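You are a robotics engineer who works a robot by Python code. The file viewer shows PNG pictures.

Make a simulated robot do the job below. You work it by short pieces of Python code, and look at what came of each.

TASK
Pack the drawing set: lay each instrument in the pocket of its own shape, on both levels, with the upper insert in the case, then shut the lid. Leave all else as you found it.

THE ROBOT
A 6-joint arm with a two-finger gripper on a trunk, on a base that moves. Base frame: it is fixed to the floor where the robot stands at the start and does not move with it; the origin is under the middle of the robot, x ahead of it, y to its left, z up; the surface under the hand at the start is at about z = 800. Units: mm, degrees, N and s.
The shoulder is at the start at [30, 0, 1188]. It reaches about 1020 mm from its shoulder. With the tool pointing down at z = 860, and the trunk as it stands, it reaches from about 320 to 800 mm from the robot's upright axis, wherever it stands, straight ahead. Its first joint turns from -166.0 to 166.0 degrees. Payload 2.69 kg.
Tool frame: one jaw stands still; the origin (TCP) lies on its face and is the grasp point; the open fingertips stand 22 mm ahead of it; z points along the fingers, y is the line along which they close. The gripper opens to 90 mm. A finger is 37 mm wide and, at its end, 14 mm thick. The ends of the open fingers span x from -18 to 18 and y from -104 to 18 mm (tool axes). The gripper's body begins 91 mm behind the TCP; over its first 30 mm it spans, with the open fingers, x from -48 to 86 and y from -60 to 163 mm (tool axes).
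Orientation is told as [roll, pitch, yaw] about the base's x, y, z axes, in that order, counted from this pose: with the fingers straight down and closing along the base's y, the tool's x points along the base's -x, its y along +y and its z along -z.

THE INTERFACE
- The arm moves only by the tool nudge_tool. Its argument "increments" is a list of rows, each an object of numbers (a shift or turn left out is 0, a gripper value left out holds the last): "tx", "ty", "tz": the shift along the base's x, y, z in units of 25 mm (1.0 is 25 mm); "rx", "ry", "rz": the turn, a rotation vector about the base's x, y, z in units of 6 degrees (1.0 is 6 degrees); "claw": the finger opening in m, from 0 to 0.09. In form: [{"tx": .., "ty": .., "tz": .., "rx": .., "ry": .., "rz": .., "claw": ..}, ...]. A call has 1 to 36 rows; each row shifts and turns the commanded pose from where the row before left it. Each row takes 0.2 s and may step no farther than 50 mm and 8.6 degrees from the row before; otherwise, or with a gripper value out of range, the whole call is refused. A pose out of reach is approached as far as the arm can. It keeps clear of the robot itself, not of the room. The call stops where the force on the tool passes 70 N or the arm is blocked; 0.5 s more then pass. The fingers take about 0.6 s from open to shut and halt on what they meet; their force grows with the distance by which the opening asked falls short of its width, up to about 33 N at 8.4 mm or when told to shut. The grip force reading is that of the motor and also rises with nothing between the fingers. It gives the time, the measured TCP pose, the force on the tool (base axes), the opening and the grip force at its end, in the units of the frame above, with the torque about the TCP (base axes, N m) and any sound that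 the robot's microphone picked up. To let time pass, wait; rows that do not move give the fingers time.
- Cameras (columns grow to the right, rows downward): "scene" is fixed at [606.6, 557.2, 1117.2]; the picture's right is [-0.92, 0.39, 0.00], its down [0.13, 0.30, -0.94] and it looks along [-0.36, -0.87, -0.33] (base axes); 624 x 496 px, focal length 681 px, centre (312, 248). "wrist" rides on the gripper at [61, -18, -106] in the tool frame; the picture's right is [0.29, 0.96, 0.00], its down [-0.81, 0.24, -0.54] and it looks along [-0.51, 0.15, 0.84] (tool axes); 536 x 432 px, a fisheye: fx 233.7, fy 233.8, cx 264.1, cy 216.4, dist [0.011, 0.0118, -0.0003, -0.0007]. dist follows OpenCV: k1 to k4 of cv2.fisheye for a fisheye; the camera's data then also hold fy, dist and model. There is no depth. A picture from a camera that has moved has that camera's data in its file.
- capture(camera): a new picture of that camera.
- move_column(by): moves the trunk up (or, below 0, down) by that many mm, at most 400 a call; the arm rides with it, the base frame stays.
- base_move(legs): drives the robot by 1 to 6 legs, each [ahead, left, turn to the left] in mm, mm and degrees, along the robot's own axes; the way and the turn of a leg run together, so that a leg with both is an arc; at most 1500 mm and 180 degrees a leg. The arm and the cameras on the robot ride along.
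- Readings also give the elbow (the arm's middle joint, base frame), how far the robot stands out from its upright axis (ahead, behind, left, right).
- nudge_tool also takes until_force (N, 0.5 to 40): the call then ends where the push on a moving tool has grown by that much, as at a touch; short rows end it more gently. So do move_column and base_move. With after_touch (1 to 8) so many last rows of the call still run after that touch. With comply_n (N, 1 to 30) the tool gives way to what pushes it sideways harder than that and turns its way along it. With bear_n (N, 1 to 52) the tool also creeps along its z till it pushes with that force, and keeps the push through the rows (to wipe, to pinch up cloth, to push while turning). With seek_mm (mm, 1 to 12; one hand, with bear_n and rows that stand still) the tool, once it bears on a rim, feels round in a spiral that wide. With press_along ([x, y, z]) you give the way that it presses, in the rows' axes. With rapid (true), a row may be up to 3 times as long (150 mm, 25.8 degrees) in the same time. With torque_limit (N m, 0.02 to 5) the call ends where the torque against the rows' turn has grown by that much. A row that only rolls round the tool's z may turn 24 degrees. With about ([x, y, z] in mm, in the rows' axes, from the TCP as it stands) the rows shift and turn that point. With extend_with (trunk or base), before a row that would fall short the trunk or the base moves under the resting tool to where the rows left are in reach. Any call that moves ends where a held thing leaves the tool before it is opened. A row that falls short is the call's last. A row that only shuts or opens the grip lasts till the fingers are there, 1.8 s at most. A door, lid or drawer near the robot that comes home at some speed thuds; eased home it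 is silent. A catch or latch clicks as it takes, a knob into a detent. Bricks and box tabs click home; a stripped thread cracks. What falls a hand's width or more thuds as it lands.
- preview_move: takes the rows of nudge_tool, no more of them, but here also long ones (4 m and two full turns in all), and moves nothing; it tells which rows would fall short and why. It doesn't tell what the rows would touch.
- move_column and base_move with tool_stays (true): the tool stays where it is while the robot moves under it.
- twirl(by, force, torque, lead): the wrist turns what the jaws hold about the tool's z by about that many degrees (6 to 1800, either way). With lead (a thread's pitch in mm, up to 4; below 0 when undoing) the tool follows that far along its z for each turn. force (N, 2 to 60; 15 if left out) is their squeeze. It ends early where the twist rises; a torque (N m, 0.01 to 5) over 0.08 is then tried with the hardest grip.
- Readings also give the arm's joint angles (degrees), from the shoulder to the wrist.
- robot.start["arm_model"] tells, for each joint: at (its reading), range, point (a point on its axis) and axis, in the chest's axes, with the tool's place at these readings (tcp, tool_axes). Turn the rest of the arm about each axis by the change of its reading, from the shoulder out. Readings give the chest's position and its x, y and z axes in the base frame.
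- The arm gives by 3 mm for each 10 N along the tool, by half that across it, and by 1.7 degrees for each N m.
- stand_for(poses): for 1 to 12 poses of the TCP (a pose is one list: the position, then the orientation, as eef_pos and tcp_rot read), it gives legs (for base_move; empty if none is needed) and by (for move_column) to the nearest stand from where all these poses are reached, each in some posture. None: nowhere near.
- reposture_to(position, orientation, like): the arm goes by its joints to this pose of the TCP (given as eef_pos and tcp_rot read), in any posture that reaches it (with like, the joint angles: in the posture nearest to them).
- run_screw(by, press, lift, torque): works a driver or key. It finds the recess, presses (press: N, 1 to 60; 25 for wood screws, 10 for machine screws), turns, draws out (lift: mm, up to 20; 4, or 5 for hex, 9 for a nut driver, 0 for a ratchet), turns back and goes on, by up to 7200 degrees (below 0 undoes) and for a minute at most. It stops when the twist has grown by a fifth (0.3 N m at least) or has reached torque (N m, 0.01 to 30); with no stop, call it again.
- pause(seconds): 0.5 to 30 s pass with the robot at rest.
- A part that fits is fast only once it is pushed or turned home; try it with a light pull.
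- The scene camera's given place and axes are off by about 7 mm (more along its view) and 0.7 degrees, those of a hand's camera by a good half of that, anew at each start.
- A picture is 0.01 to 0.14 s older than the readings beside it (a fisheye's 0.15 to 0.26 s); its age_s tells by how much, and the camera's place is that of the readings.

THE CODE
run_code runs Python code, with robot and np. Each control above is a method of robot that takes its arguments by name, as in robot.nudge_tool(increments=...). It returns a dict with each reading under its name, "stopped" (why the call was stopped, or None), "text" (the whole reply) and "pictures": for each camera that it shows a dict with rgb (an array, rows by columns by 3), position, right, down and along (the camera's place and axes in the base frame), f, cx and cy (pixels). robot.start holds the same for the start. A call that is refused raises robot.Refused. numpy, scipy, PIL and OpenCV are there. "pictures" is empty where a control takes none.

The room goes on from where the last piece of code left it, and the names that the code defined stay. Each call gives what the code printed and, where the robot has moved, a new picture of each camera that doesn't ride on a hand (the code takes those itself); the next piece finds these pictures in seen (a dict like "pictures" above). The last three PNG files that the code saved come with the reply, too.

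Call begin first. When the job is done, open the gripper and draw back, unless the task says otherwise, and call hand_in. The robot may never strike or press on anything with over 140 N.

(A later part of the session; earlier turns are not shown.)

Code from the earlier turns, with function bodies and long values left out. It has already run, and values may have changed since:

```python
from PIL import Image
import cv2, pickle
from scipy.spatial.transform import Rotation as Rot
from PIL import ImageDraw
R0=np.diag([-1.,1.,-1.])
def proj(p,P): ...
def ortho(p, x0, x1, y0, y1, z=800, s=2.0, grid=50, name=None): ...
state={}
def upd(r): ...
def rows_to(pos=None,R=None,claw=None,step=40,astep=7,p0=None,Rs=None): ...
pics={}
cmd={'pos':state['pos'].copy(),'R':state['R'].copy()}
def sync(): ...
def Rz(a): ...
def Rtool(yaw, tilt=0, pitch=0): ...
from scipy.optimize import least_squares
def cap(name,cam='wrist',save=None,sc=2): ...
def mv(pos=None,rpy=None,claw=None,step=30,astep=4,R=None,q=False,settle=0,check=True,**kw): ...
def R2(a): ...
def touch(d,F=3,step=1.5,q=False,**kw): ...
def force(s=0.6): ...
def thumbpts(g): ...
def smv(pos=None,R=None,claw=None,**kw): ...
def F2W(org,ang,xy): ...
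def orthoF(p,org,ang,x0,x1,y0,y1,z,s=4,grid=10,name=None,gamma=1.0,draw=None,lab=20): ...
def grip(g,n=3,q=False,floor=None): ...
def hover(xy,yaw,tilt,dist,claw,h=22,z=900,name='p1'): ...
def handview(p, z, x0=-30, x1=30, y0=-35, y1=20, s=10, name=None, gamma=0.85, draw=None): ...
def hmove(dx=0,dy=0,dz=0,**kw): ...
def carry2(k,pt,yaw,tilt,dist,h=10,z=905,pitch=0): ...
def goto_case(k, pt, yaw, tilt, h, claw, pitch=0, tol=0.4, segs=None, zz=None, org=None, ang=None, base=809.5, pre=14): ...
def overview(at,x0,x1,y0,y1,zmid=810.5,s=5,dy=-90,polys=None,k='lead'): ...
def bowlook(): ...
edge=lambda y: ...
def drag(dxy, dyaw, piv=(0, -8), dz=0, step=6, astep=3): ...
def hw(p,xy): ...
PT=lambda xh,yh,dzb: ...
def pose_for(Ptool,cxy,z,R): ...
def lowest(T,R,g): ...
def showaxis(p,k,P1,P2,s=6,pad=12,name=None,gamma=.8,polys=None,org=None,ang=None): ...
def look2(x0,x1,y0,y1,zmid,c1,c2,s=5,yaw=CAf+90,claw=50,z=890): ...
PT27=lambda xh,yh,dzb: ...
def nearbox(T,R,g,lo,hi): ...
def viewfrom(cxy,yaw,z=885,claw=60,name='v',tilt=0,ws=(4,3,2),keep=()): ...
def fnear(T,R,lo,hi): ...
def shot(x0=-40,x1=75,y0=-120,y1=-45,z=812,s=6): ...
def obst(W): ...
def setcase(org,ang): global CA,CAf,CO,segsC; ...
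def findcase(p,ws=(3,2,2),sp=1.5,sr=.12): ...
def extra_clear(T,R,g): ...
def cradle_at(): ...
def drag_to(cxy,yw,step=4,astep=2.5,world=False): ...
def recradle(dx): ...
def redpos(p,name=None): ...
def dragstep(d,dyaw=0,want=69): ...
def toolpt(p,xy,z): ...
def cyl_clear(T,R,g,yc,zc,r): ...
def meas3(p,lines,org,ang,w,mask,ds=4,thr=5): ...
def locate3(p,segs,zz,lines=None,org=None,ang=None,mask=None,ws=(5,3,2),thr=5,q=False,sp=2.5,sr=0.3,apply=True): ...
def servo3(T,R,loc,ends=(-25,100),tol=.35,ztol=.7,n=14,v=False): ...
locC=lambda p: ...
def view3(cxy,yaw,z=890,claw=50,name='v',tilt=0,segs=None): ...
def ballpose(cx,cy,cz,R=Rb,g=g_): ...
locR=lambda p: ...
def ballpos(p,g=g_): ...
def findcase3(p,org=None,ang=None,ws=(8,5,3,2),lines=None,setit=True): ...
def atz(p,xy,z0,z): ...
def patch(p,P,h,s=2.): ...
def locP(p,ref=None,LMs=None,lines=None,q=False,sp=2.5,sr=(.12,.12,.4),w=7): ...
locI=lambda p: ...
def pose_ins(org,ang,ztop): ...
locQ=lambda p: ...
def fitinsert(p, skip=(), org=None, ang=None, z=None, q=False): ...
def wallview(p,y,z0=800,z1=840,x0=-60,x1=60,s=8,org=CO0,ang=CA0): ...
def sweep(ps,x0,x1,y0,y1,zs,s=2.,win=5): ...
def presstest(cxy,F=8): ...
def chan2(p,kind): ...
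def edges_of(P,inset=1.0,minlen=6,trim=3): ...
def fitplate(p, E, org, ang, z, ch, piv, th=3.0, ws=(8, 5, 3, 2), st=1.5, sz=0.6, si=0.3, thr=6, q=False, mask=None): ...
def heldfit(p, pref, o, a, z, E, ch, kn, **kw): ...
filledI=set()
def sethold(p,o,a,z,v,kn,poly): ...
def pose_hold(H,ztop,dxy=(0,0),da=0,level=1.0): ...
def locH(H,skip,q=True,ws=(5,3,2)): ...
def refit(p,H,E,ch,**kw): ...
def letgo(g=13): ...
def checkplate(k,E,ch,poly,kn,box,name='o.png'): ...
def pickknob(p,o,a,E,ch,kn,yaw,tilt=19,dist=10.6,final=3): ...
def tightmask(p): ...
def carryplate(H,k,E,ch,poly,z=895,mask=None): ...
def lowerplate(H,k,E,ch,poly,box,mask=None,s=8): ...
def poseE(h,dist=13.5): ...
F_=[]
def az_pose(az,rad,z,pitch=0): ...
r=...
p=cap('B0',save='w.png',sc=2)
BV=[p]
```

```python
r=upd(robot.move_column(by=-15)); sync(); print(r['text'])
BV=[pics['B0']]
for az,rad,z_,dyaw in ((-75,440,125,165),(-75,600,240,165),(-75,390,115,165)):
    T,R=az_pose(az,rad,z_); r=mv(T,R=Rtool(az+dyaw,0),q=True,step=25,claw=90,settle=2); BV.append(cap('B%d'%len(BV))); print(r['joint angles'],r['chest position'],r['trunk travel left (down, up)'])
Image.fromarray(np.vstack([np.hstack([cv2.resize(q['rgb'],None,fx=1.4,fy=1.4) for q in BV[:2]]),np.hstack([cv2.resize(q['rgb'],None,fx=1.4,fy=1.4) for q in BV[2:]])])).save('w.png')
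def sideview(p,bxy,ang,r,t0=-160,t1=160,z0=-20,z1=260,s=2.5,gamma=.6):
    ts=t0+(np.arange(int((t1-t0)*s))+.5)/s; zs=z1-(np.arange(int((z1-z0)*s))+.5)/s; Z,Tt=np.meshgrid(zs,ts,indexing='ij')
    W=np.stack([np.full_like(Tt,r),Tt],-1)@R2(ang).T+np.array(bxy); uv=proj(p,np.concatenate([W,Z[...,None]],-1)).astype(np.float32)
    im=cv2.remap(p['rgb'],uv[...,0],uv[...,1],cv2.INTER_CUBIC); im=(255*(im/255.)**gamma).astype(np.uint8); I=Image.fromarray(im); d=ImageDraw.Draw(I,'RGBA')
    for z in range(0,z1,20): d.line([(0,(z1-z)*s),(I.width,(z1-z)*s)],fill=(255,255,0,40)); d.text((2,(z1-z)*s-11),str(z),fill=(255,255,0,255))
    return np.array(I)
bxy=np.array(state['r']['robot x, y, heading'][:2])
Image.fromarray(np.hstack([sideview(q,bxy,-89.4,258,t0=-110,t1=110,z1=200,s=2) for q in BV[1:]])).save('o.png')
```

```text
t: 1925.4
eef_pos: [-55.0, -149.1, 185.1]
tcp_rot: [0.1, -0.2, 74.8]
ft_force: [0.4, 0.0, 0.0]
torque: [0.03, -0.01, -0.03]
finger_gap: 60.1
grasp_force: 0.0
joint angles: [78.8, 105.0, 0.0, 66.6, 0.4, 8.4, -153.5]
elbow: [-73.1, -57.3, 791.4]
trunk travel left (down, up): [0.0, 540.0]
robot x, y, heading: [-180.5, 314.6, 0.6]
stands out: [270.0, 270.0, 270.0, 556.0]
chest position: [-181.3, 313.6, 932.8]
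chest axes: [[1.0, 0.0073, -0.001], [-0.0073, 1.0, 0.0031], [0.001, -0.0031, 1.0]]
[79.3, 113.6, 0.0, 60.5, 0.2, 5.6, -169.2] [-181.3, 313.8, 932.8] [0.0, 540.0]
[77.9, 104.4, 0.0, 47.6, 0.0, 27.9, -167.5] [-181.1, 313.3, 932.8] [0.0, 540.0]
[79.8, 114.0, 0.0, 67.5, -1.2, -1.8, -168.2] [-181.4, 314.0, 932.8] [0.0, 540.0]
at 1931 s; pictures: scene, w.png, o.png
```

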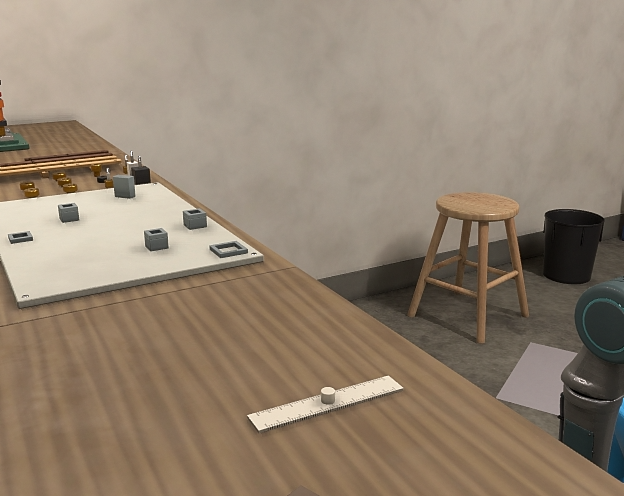

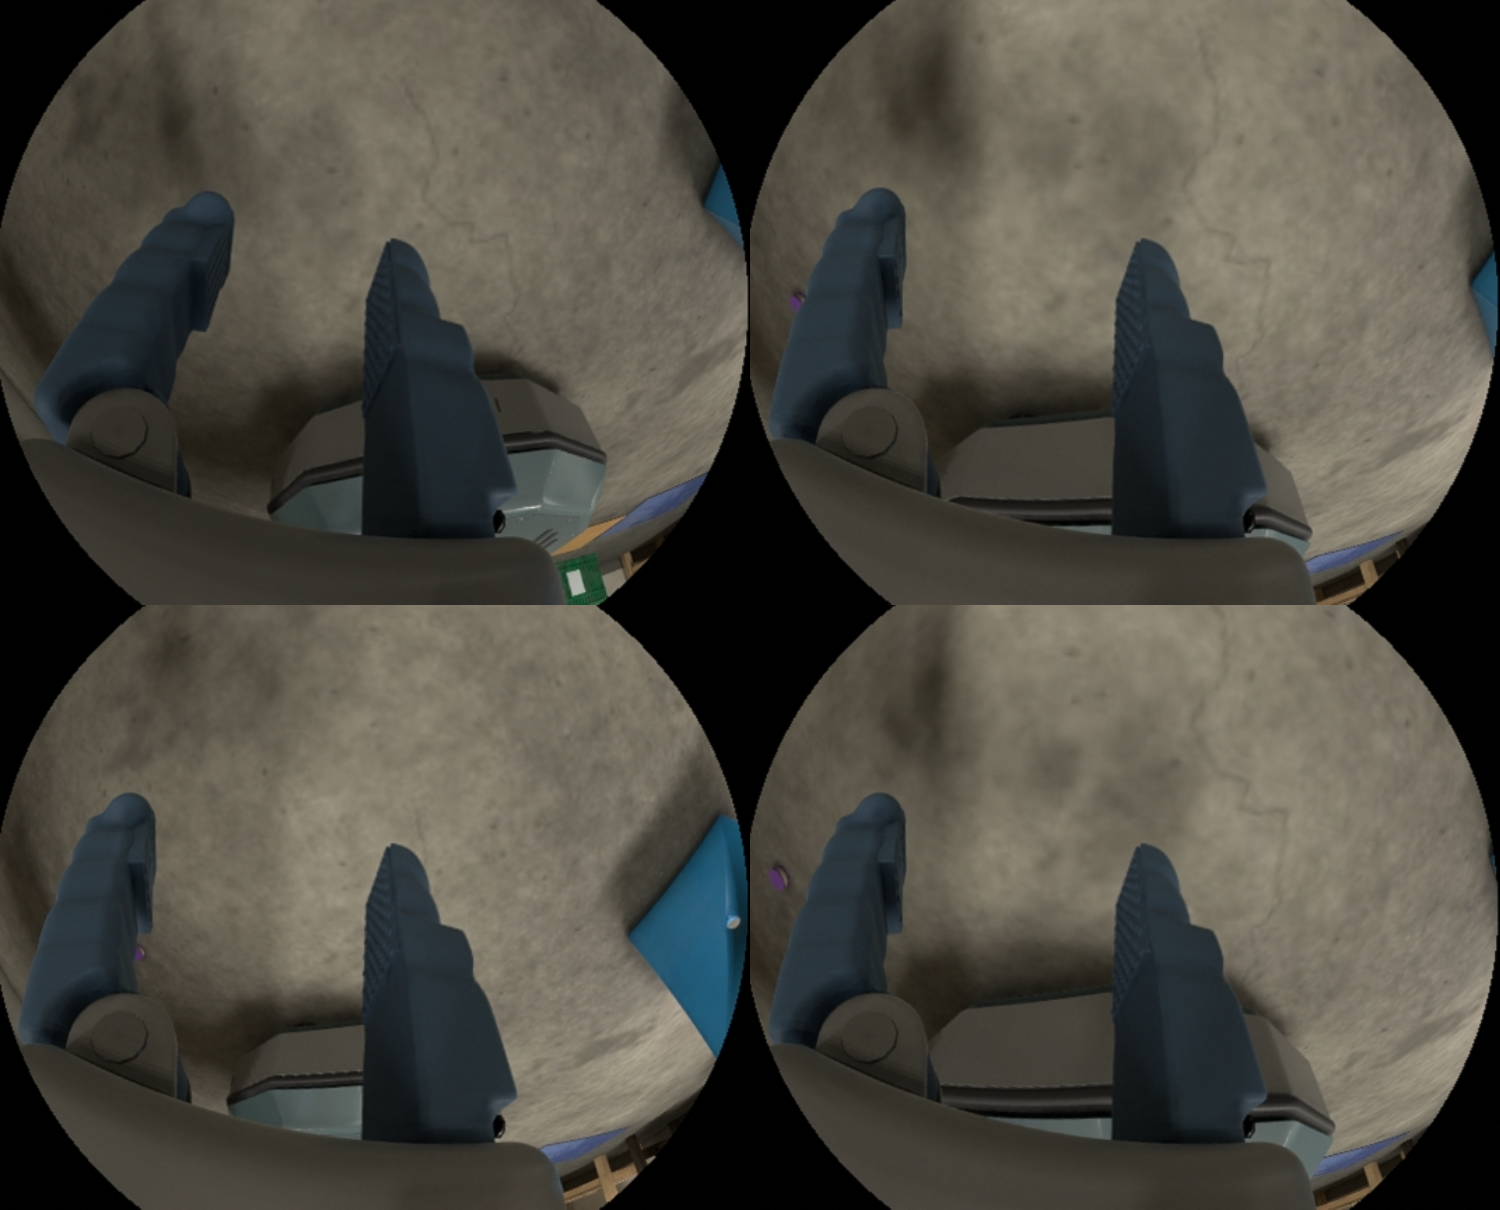

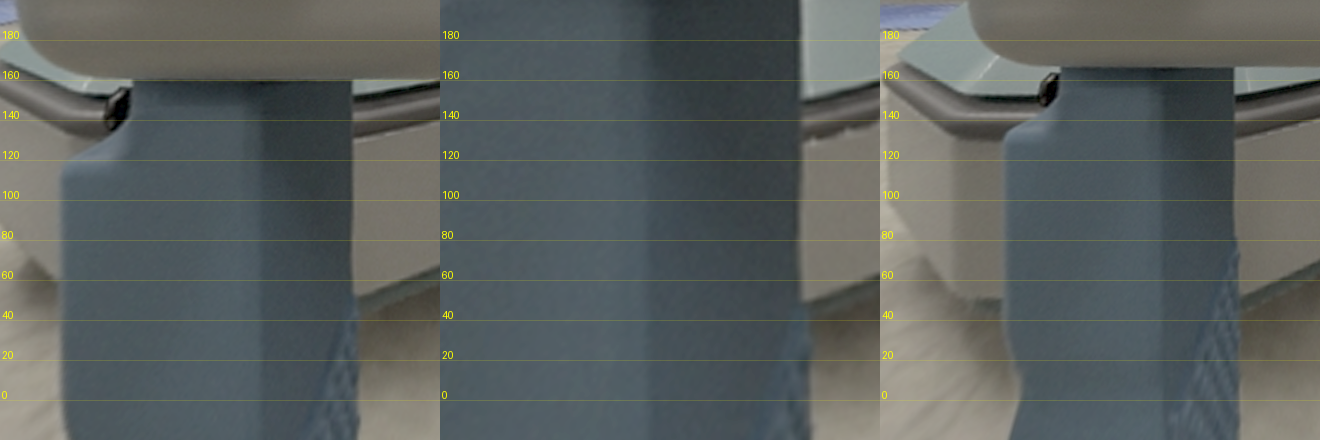

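```python
T,R=az_pose(-75,480,220); mv(T,q=True,step=25,claw=28); mv(R=Rtool(-75,0),q=True,astep=6)
for z_,rad in ((500,500),(750,500),(980,480)):
    T,R=az_pose(-75,rad,z_); mv(T,R=R,q=True,step=35)
for az in (-50,-25):
    T,R=az_pose(az,500,960); mv(T,R=R,q=True,step=35,astep=6)
r=upd(robot.base_move(legs=[[0,-260,0]],tool_stays=True)); sync(); print(r['robot x, y, heading'])
RU=np.array([(60.0,-121.45),(60.0,-95.8),(-78.2,-95.8),(-78.2,-121.45)]); ERU=edges_of(RU); KRU=(-9.1,-108.6)
p=hover((406,104),4.5,14,9,28,h=30)
aR=4.5; oR=np.array([406,104.])-R2(aR)@np.array(KRU)
oR,aR,v=fitplate(p,ERU,oR,aR,802.8,'lum',KRU,si=.3,st=.2,sz=1.5,ws=(8,5,3,2))
orthoF(p,oR,aR,-85,65,-130,-85,802.8+v[3],6,draw=[RU],lab=10,name='o.png');
```

```text
[-178.2, 57.0, 0.7]
t 1960.0 pos [404.6, 107.0, 849.8] rot [14.2, 0.1, 4.6] err [-1.1 -0.7 -1.1] [0.2 0.1 0.1] F [-0.6, -1.1, 0.5] gap 28.3 grip 0.2 J [17.1, 56.3, -15.1] stopped None 
plate n [ 7 52  7 32] 98 med 0.17 dxy [-1.06 -1.84] da -0.03 dz 0.45 tilt [-0.01 -0.02] inset+ 0.14
at 1960 s; pictures: scene, w.png, o.png
```

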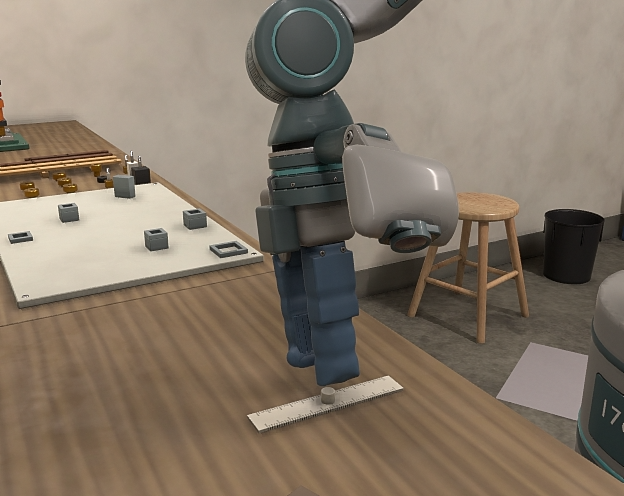

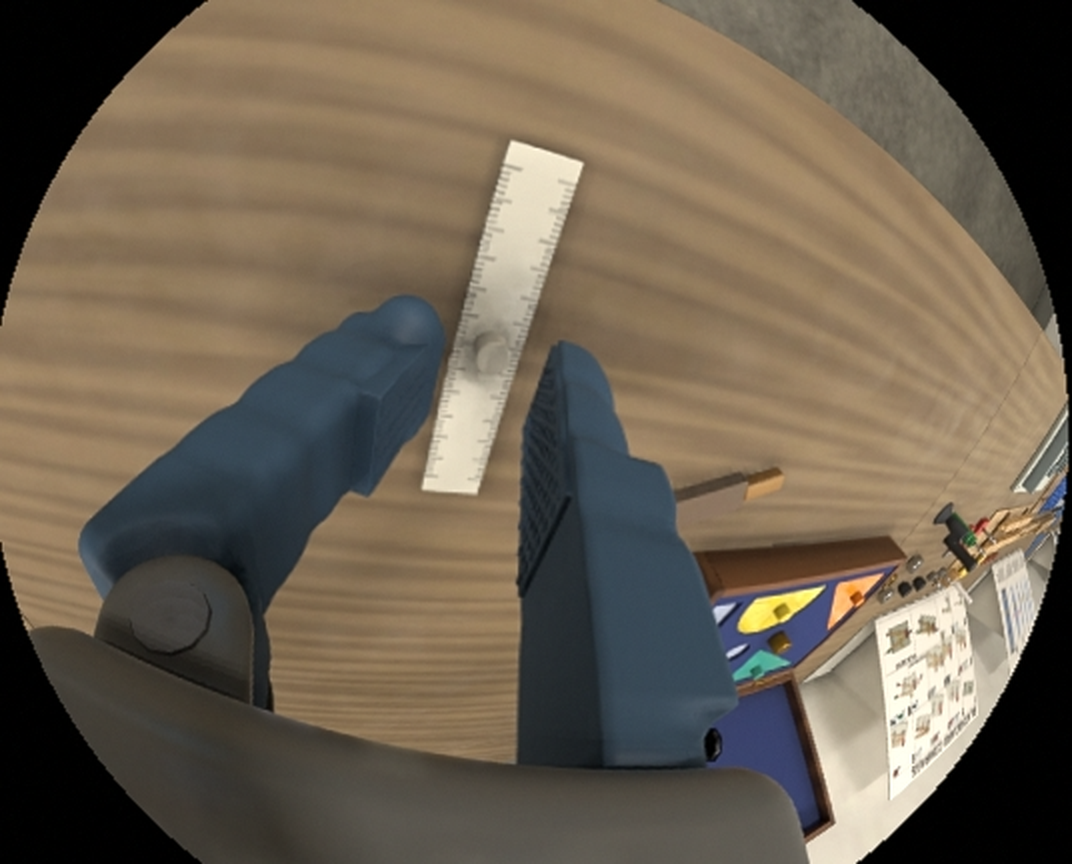

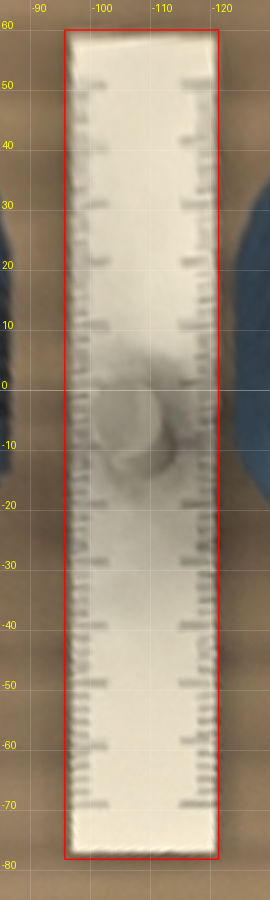

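```python
p3,p4,oR,aR=pickknob(p,oR,aR,ERU,'lum',KRU,aR,final=7)
o,a,z,v=heldfit(p4,p3,oR,aR,(p3['tcp']+22*p3['R'][:,2])[2],ERU,'lum',KRU,st=4,si=.1,ws=(5,3,2))
K=F2W(o,a,KRU); tgt=np.array([edge(80)+28+30,83.])
mv(cmd['pos']+np.r_[tgt-K,0],R=Rz(6.5-a)@cmd['R'],q=True,step=10,settle=1)
touch([0,0,-18],3,1.5); hmove(dz=-2.6,step=1); print('press',force(1.0)[0])
for k in range(3):
    hmove(dx=-10,step=2.5,settle=0); print(state['r']['ft_force'],force(.5)[0])
p=cap('p5',save='w.png'); handview(p,802.8,-80,80,-45,25,s=5,name='o.png');
```

```text
plate n [ 6 51  7 20] 84 med 0.14 dxy [1.68 0.84] da -0.11 dz 0.4 tilt [ 0.   -0.03] inset+ 0.26
  off [-0.45  0.42 -0.3 ]
touch [405.8, 107.0, 823.9] [18.7, -0.2, 4.4] F [0.1, 0.5, 2.2] gap 15.2 stopped stopped in row 8: the force on the tool 
plate n [ 7 30  7 19] 63 med 0.16 dxy [-1.15 -0.93] da -0.04 dz 0.56 tilt [-0.   -0.03] inset+ 0.34
knob in hand [ -0.8  -11.94] tip above plate -0.29
[-0.4 -0.8  0.8]
grip: gap 9.8 force 11.3 F [-0.8, -0.1, 1.8] pos [404.0, 105.2, 824.0] None
grip: gap 9.8 force 11.2 F [-0.2, 0.3, 1.1] pos [404.0, 105.2, 824.0] None
gap 9.8
plate n [ 7 27  7 14] 55 med 0.2 dxy [-1.25  1.13] da -0.6 dz -0.11 tilt [-7.79 -1.75] inset+ 0.03
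touch [336.4, 85.8, 822.9] [19.1, -0.3, 7.0] F [0.5, -1.3, -0.2] gap 9.8 stopped stopped in row 10: the force on the tool
press [-0.6  0.7  5.7]
[3.8, 0.7, 5.5] [ 2.4 -0.3  8.3]
[3.5, 0.9, 5.2] [1.9 0.1 6.6]
[3.0, 1.2, 6.5] [2.4 0.5 5.9]
at 1982 s; pictures: scene, w.png, o.png
```

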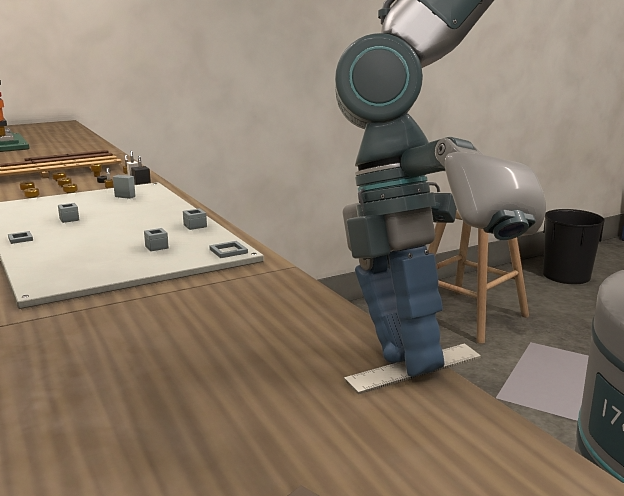

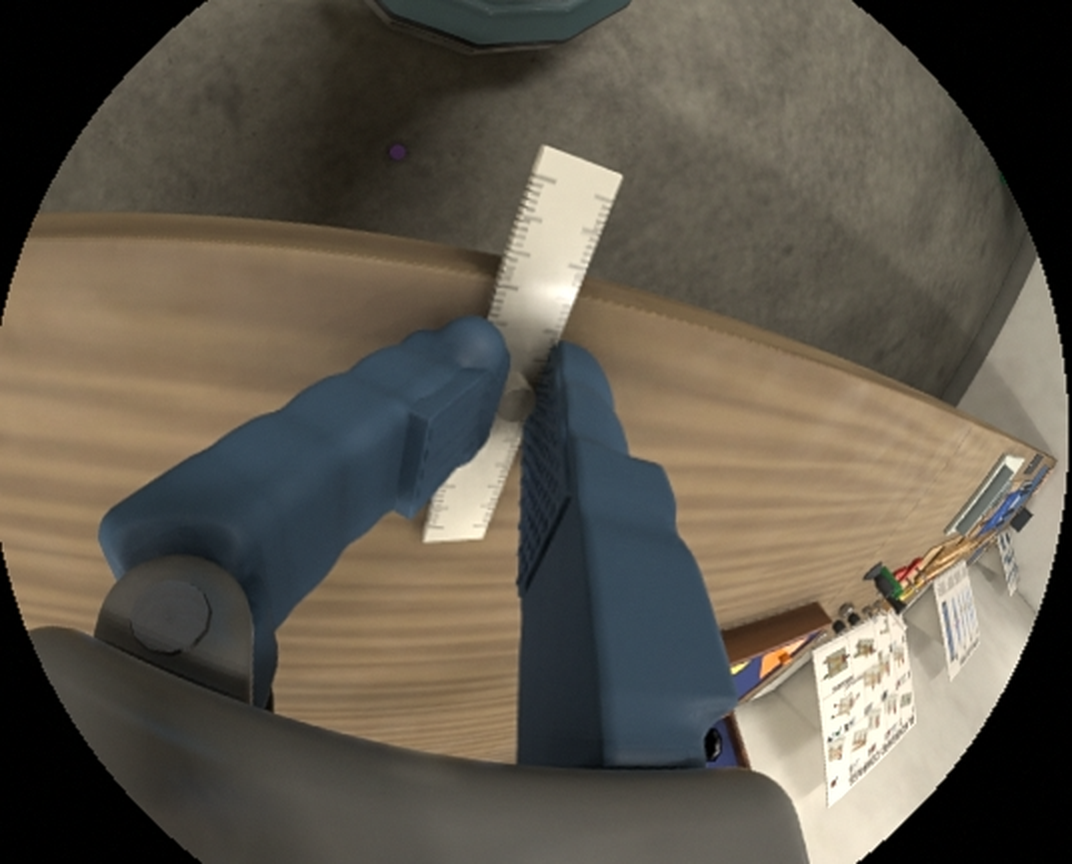

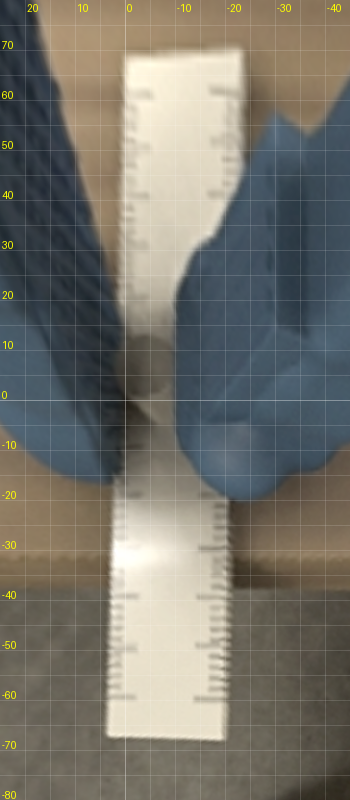

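```python
hmove(dx=-2,dz=2.2,step=1); letgo(13.5)
p=cap('p6'); K=hw(p,(0,-9)); aR=5.6; oR=K-R2(aR)@np.array(KRU)
oR,aR,v=fitplate(p,ERU,oR,aR,802.8,'lum',KRU,si=.3,st=.2,sz=1.0,ws=(8,5,3,2))
RE=F2W(oR,aR,(-77.2,-108.6)); print('near end',RE,aR,edge(RE[1]))
mv(np.r_[cmd['pos'][:2],900],q=True)
b=np.array(state['r']['robot x, y, heading']); goal=RE-R2(aR)@[600,0]; print(goal)
r=upd(robot.base_move(legs=[[float(goal[0]-b[0]),float(goal[1]-b[1]),0]])); sync(); print(r['text'])
def FK(J,chest=932.8):
    a1=np.radians(J[1]+5.4); el=np.array([27.4+407.6*np.sin(a1),chest+.7+407.6*np.cos(a1)])
    a2=np.radians(J[1]+J[3]-26.44-119.79+180-39.96); wr=el+376.5*np.array([np.sin(a2),np.cos(a2)])
    b_=180-(J[1]+J[3]+J[5])+(26.44+119.79+33.69-180); tcp=wr+238*np.array([np.sin(np.radians(b_)),-np.cos(np.radians(b_))])
    return el,wr,tcp,b_,180-np.degrees(a2)
print(FK([79.8,114.0,0,67.5,-1.2,-1.8,-168.2]),FK([77.9,104.4,0,47.6,0,27.9,0]))
```

```text
grip: gap 12.8 force 0.0 F [-0.5, -0.9, 0.4] pos [304.6, 82.6, 823.8] None
plate n [ 0 25  7 23] 55 med 0.11 dxy [0.54 0.4 ] da -0.23 dz -0.02 tilt [-0.    0.01] inset+ 0.03
near end [237.3941218   74.71120562] 5.3694899418236135 279.4829225596664
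[-359.97303993   18.56430824]
t: 1993.1
eef_pos: [179.8, 53.6, 902.1]
tcp_rot: [19.0, -0.1, 6.9]
ft_force: [-1.0, 0.2, 1.3]
torque: [-0.01, 0.03, -0.01]
finger_gap: 12.8
grasp_force: 0.1
joint angles: [6.8, 14.1, 0.0, 112.3, 21.6, 59.7, -25.2]
elbow: [-134.9, 8.5, 1318.0]
trunk travel left (down, up): [-3.0, 537.0]
robot x, y, heading: [-304.8, 28.7, 0.7]
stands out: [548.0, 270.0, 270.0, 270.0]
chest position: [-300.7, 26.6, 933.9]
chest axes: [[1.0, 0.0091, -0.0024], [-0.0091, 1.0, 0.0002], [0.0024, -0.0002, 1.0]]
stops so far: 1
stopped in leg 1: the robot was blocked (the scanner: something stands in the base's way); the commanded pose is now the measured one
(array([382.50674941, 733.40763003]), array([413.29110676, 358.16827529]), array([414.20495891, 120.17002976]), 0.22000000000002728, np.float64(4.690000000000026)) (array([410.90300143, 795.43042371]), array([622.47304114, 483.99765681]), array([622.55611881, 245.99767131]), 0.020000000000010232, np.float64(34.19))
at 1993 s; pictures: scene
```

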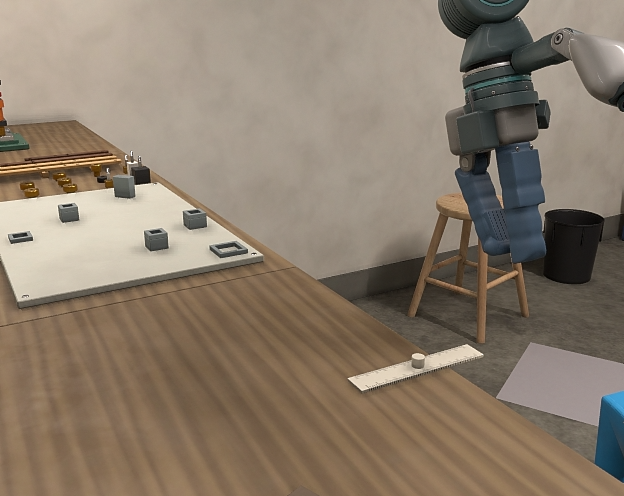

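```python
Rg=Rtool(aR,0,-44); uR=np.r_[R2(aR)@[1,0],0]; vR=np.r_[R2(aR)@[0,1],0]
GP=np.r_[RE,801.3]+12*uR
Tg=GP-6.1*Rg[:,2]+13.8*vR
mv(Tg+[-45,0,70],R=Rtool(aR,0,-10),claw=34,q=True,astep=4,step=20)
r=mv(Tg-45*Rg[:,2],R=Rg,astep=3,step=15,settle=2); print(r['joint angles'])
p=cap('p1',save='w.png'); orthoF(p,RE,aR,-15,145,-40,40,802.8,5,lab=10,name='o.png');
```

```text
Traceback (most recent call last):
  File "code289", line 5, in <module>
    r=mv(Tg-45*Rg[:,2],R=Rg,astep=3,step=15,settle=2); print(r['joint angles'])
  File "code19", line 24, in mv
    if 'every row is in reach' not in tx: raise Short(tx)
                                          ^^^^^^^^^^^^^^^
Short: would fall short: row 5, 6 (row 5: the arm can't take that pose from this posture; short by 6.0 mm and 5.0 degrees; another posture of the arm reaches the last pose; with extend_with the robot looks for a place from which the rows are in reach)
at 1995 s; pictures: scene
```

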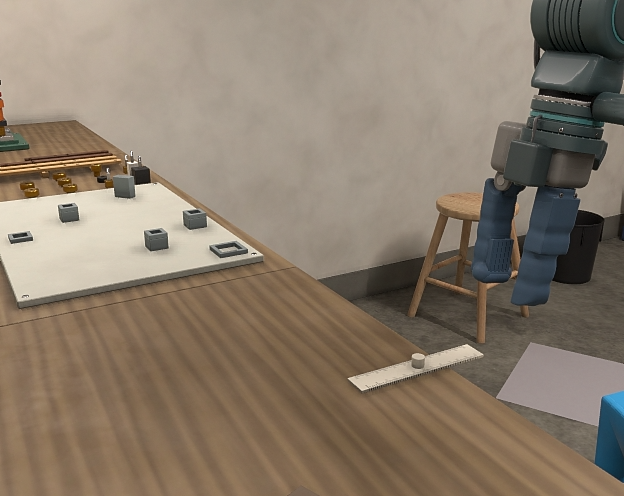

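```python
AM=robot.start['arm_model']; A_at=np.array(AM['at']); A_pt=np.array(AM['point']); A_ax=np.array(AM['axis']); A_tcp=np.array(AM['tcp']); A_R=np.array(AM['tool_axes']).T
def fk(J,r=None,pts=False):
    r=state['r'] if r is None else r; Rc=np.array(r['chest axes']).T; Pc=np.array(r['chest position'])
    Rm=np.eye(3); t=np.zeros(3); P=[]
    for i in range(7):
        P.append(Pc+Rc@(Rm@A_pt[i]+t))
        if i==2: continue
        Ri=Rot.from_rotvec(A_ax[i]/np.linalg.norm(A_ax[i])*(J[i]-A_at[i]),degrees=True).as_matrix()
        t=Rm@(A_pt[i]-Ri@A_pt[i])+t; Rm=Rm@Ri
    T=Pc+Rc@(Rm@A_tcp+t); R=Rot.from_matrix(Rc@Rm@A_R).as_matrix()
    return (T,R,np.array(P)) if pts else (T,R)
def ik(T,R,J0,r=None):
    idx=[0,1,3,4,5,6]
    def res(x):
        J=np.zeros(7); J[idx]=x; T_,R_=fk(J,r); return np.r_[T_-T,Rot.from_matrix(R_@R.T).as_rotvec(degrees=True)*4,(x-np.array(J0)[idx])*1e-3]
    so=least_squares(res,np.array(J0,float)[idx]); J=np.zeros(7); J[idx]=so.x; return J,np.abs(so.fun[:6]).max()
J=state['r']['joint angles']; T_,R_=fk(J); print(J,(T_-state['pos']).round(1),Rot.from_matrix(R_@state['R'].T).as_rotvec(degrees=True).round(2))
for d in (70,45,0):
    print(ik(Tg-d*Rg[:,2],Rg,[-5,20,0,130,0,-20,0])[0].round(1))
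```

```text
[-7.2, 11.8, 0.0, 118.6, -0.5, 39.5, 2.5] [-2.7  2.   1.8] [-0.03 -0.09 -0.02]
[ -6.9   6.7   0.  143.5   5.6 -14.3  -3.9]
[ -6.8  11.3   0.  141.5   4.5 -16.9  -2.8]
[ -6.7  19.1   0.  137.4   3.4 -20.6  -1.8]
at 1995 s; pictures: none, as the robot has not moved
```

```python
def R2rpy(R): return Rot.from_matrix(R@R0.T).as_euler('xyz',degrees=True)
def repost(T,R,like):
    r=upd(robot.reposture_to(position=[float(x) for x in T],orientation=[float(x) for x in R2rpy(R)],like=[float(x) for x in like])); sync(); print(r['eef_pos'],r['tcp_rot'],r['joint angles'],r['stopped']); return r
print(R2rpy(state['R']).round(1),state['r']['tcp_rot'])
Tp=Tg-62*Rg[:,2]; repost(Tp,Rg,ik(Tp,Rg,[-5,20,0,130,0,-20,0])[0])
r=mv(Tg-35*Rg[:,2],R=Rg,step=10,settle=2); print(r['joint angles'])
p=cap('p1',save='w.png'); orthoF(p,RE,aR,-15,145,-40,40,802.8,5,lab=10,name='o.png');
```

```text
[ -0.  -10.    5.6] [0.0, -10.0, 5.6]
[199.8, 84.5, 851.2] [0.0, -43.7, 5.4] [-7.3, 7.6, 0.0, 143.1, 6.4, -14.8, -4.6] None
t 1997.7 pos [221.4, 87.8, 829.8] rot [0.1, -44.3, 5.2] err [ 1.8  0.9 -1.1] [ 0.1 -0.3 -0.1] F [0.1, 0.0, 0.5] gap 34.1 grip 0.1 J [4.8, -18.4, -2.7] stopped None 
[-7.2, 13.0, 0.0, 140.9, 4.8, -18.4, -2.7]
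at 1998 s; pictures: scene, w.png, o.png
```

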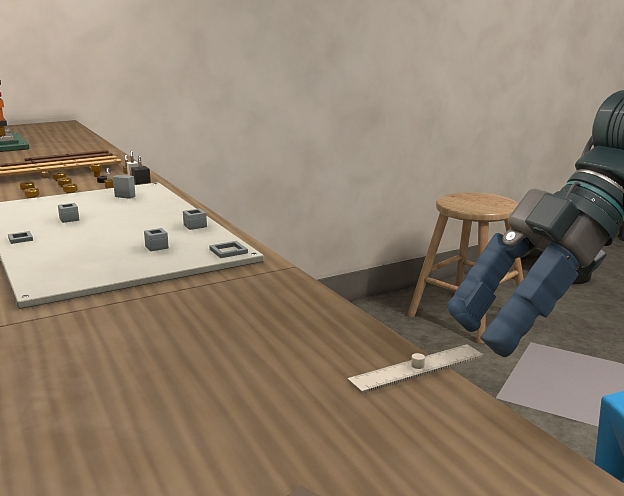

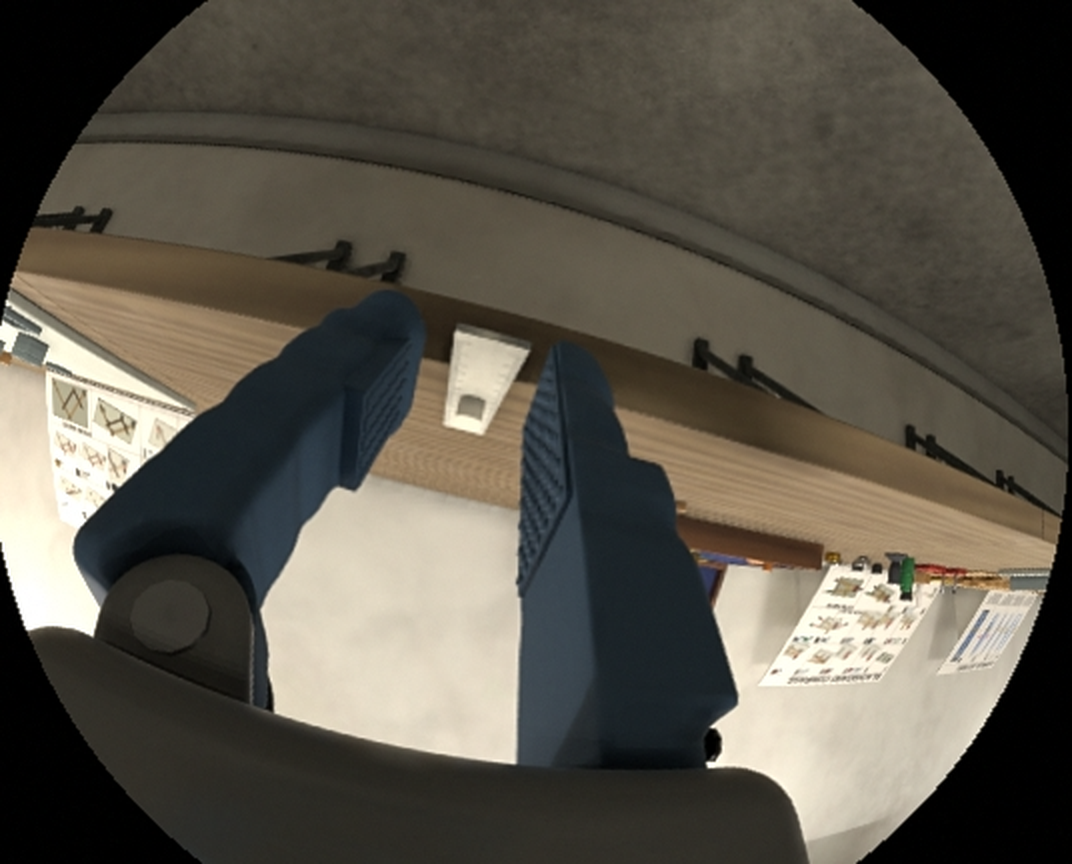

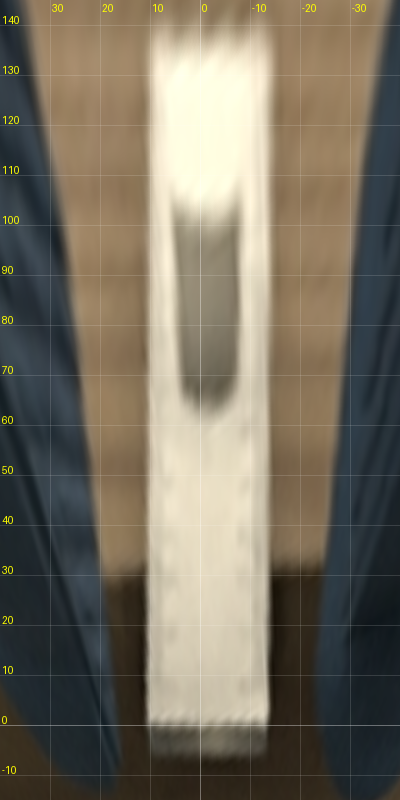

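```python
print(state['r']['text'])
print(Tg,GP,RE,aR,vR)
p=cap('rg1',save='a.png')
ps=cap('sc',cam='scene',save='b.png')
```

```text
t: 1997.7
eef_pos: [221.4, 87.8, 829.8]
tcp_rot: [0.1, -44.3, 5.2]
ft_force: [0.1, 0.0, 0.5]
mean force: [0.01, 0.25, -0.33]
torque: [0.01, 0.02, 0.03]
finger_gap: 34.1
grasp_force: 0.1
joint angles: [-7.2, 13.0, 0.0, 140.9, 4.8, -18.4, -2.7]
elbow: [-143.2, 45.3, 1317.4]
joints allow a turn about the tool's z of: [170.0, -170.0]
trunk travel left (down, up): [-3.0, 537.0]
robot x, y, heading: [-304.9, 28.6, 0.7]
stands out: [555.0, 270.0, 270.0, 270.0]
chest position: [-301.3, 26.5, 933.2]
chest axes: [[1.0, 0.0091, -0.0021], [-0.0091, 1.0, -0.0002], [0.0021, 0.0002, 1.0]]
stops so far: 1
[243.83126439  89.17705868 805.68797278] [249.34146504  75.83414356 801.3       ] [237.3941218   74.71120562] 5.3694899418236135 [-0.09357816  0.99561194  0.        ]
at 1998 s; pictures: a.png, b.png
```

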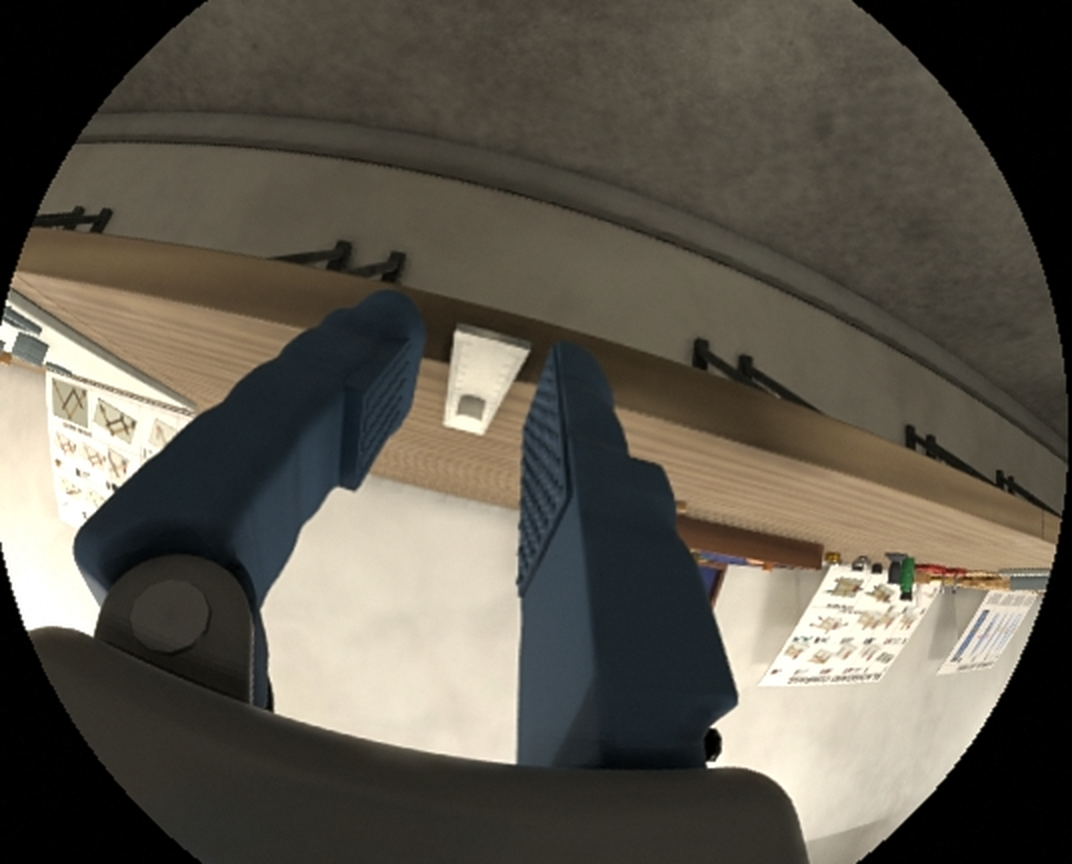

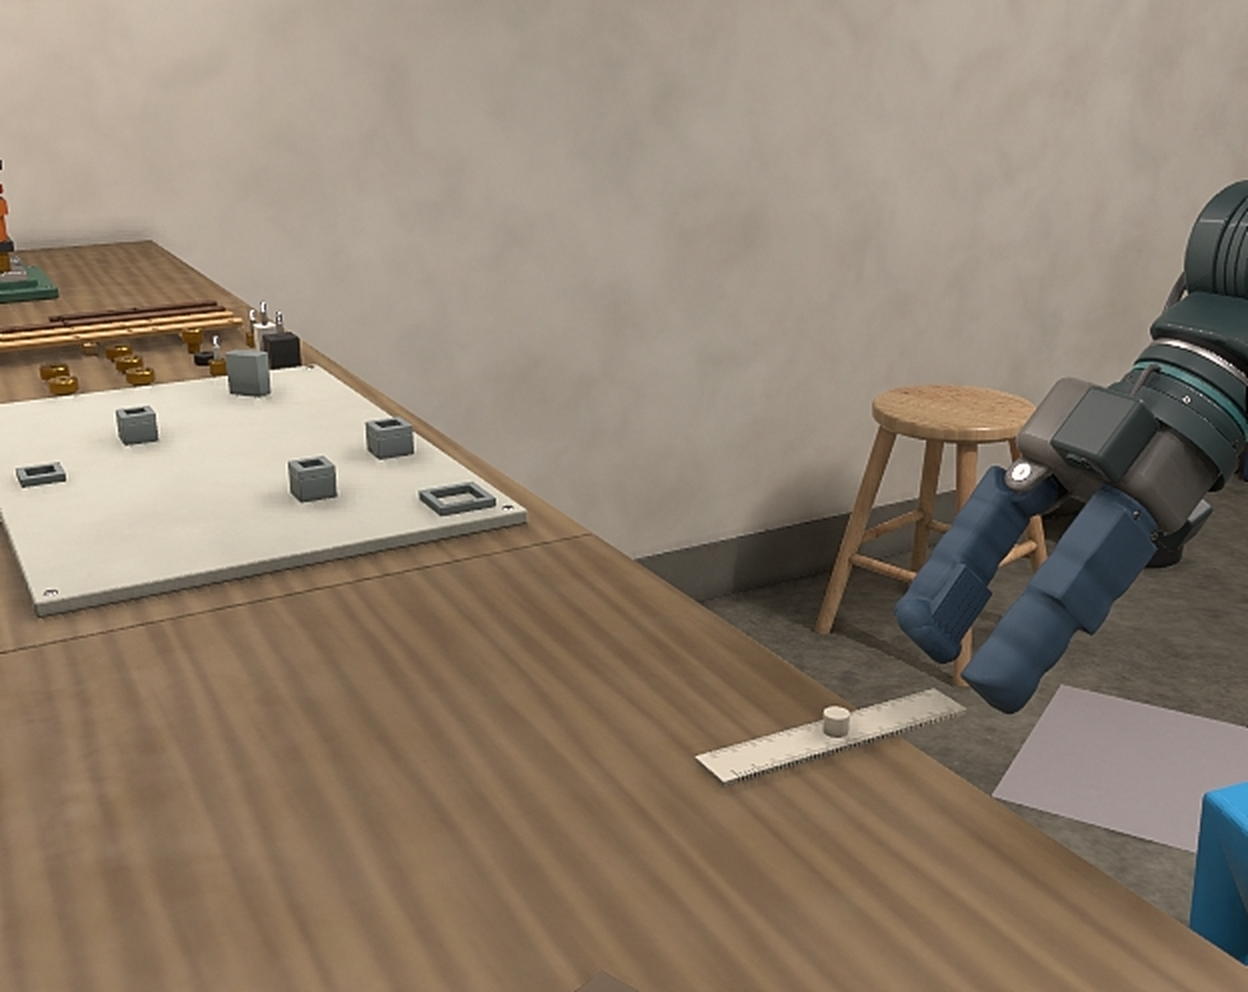

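```python
zt=cmd['R'][:,2]
r=touch(zt*35,F=3,step=3)
print(state['pos'],Tg)
p=cap('rg2',save='a.png')
ps=cap('sc',cam='scene')
Image.fromarray(ps['rgb'][280:420,330:560]).resize((1150,700),Image.BICUBIC).save('b.png')
```

```text
touch [245.0, 87.7, 804.4] [0.1, -44.3, 5.2] F [0.7, -0.7, -0.1] gap 34.1 stopped 
[245.   87.7 804.4] [243.83126439  89.17705868 805.68797278]
at 2001 s; pictures: scene, a.png, b.png
```

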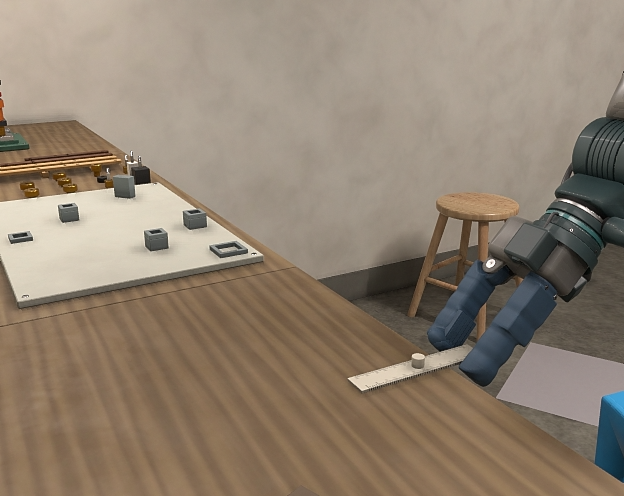

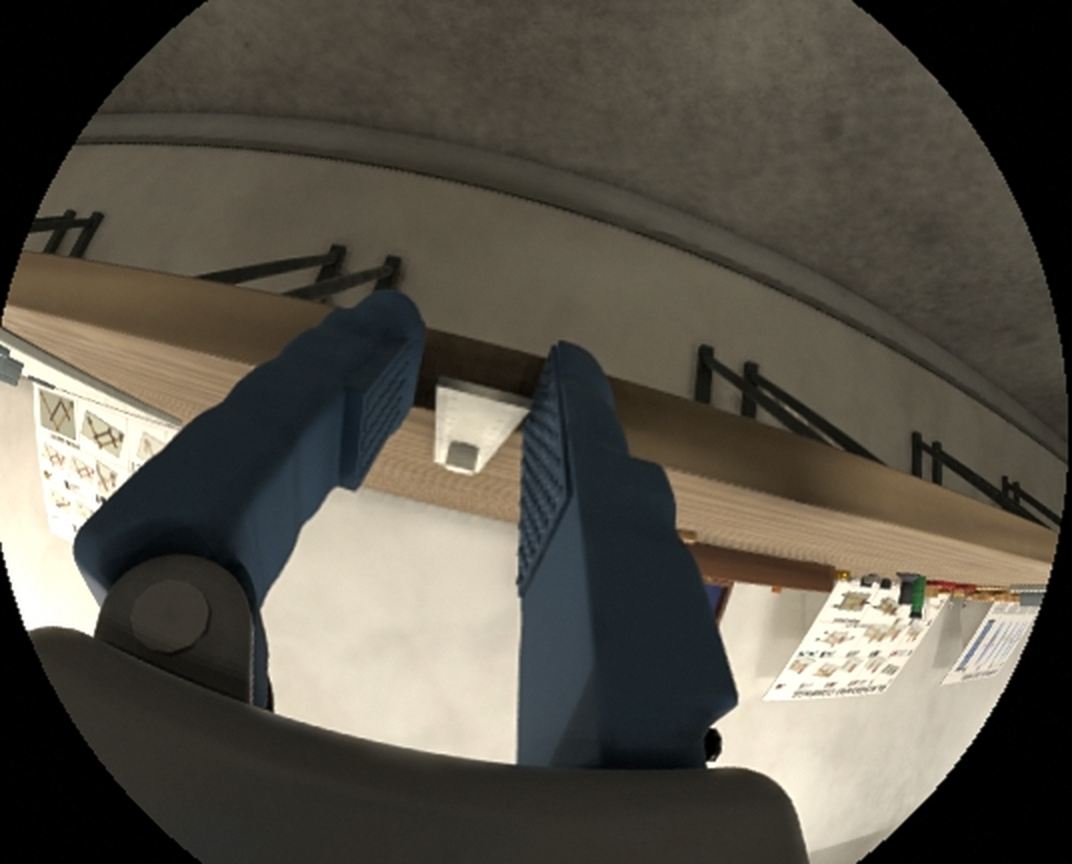

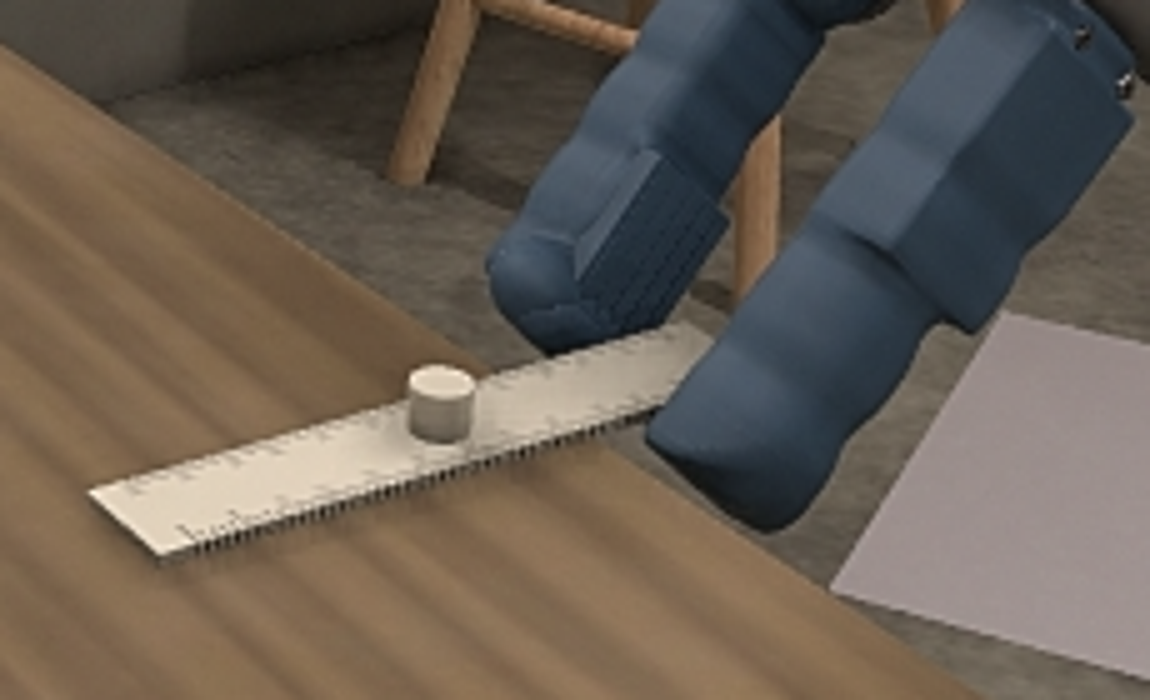

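```python
print(thumbpts(24).round(1))
p=pics['rg2']
I=Image.fromarray(p['rgb'][150:270,170:300]).resize((1040,960),Image.BICUBIC); d=ImageDraw.Draw(I)
uR=np.array([np.cos(np.radians(aR)),np.sin(np.radians(aR)),0])
def dd(P,col):
    uv=(proj(p,P)+.5-[170,150])*8; d.line([tuple(x) for x in uv],fill=col)
for zz in (799.6,802.6):
    Q=[np.r_[RE,zz]+a*uR+b*vR for a,b in [(0,10.7),(0,-13.3),(136,-13.3),(136,10.7),(0,10.7)]]
    dd(np.array(Q),(255,0,0))
Q=np.array([[-18,0,-10],[-18,0,22],[18,0,22],[18,0,-10],[-18,0,-10]])@p['R'].T+p['tcp']; dd(Q,(0,255,0))
Q=np.array([[0,0,-10],[0,0,22]])@p['R'].T+p['tcp']; dd(Q,(0,255,255))
I.save('a.png')
print(((np.r_[RE,801]+10.7*vR)-p['tcp'])@p['R'])
```

```text
[[-19.  -63.8 -82.5]
 [-10.  -63.8 -82.5]
 [  0.  -63.8 -82.5]
 ...
 [ 22.  -28.6   4. ]
 [-24.  -33.7   6.1]
 [ 24.  -33.7   6.1]]
[ 8.66085302 -1.53958209 -3.70382312]
at 2001 s; pictures: a.png
```

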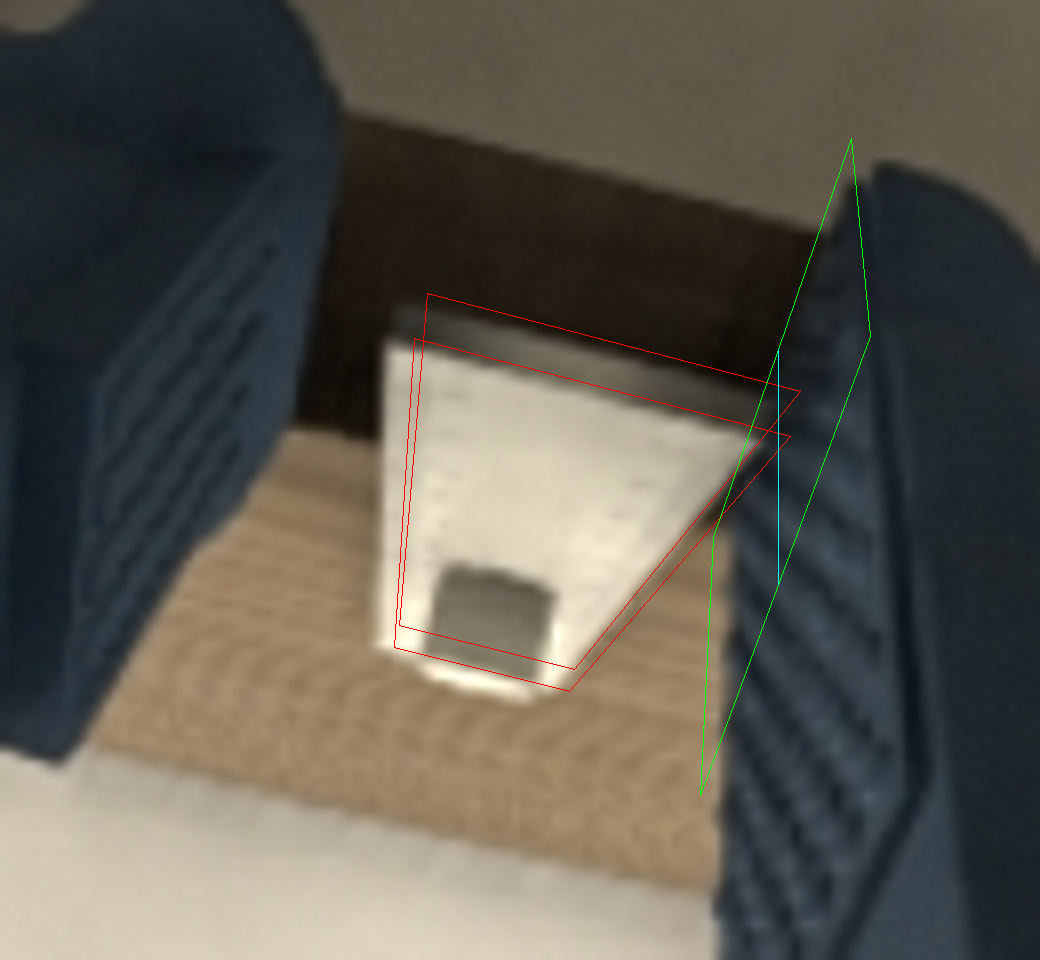

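```python
mv(cmd['pos']-3.0*vR,step=1.5,settle=2,check=False)
grip(28); grip(24); grip(20); grip(0,n=4)
p=cap('rg3',save='a.png')
ps=cap('sc',cam='scene')
Image.fromarray(ps['rgb'][280:420,330:560]).resize((1150,700),Image.BICUBIC).save('b.png')
```

```text
t 2001.4 pos [245.1, 85.1, 804.3] rot [0.1, -44.3, 5.2] err [ 1.  -1.1 -1.4] [ 0.1 -0.3 -0.1] F [0.0, -1.0, 0.9] gap 34.1 grip 0.0 J [2.4, -21.4, -1.1] stopped None 
grip: gap 28.1 force 0.0 F [0.0, 0.6, 0.1] pos [245.0, 85.6, 804.1] None
grip: gap 23.9 force 0.0 F [0.2, -0.1, -0.2] pos [245.2, 85.5, 804.7] None
grip: gap 23.0 force 10.4 F [-0.4, -0.1, 0.3] pos [244.7, 85.1, 804.5] None
grip: gap 22.9 force 31.0 F [-0.3, -0.4, 0.2] pos [245.6, 85.3, 804.4] None
at 2006 s; pictures: scene, a.png, b.png
```

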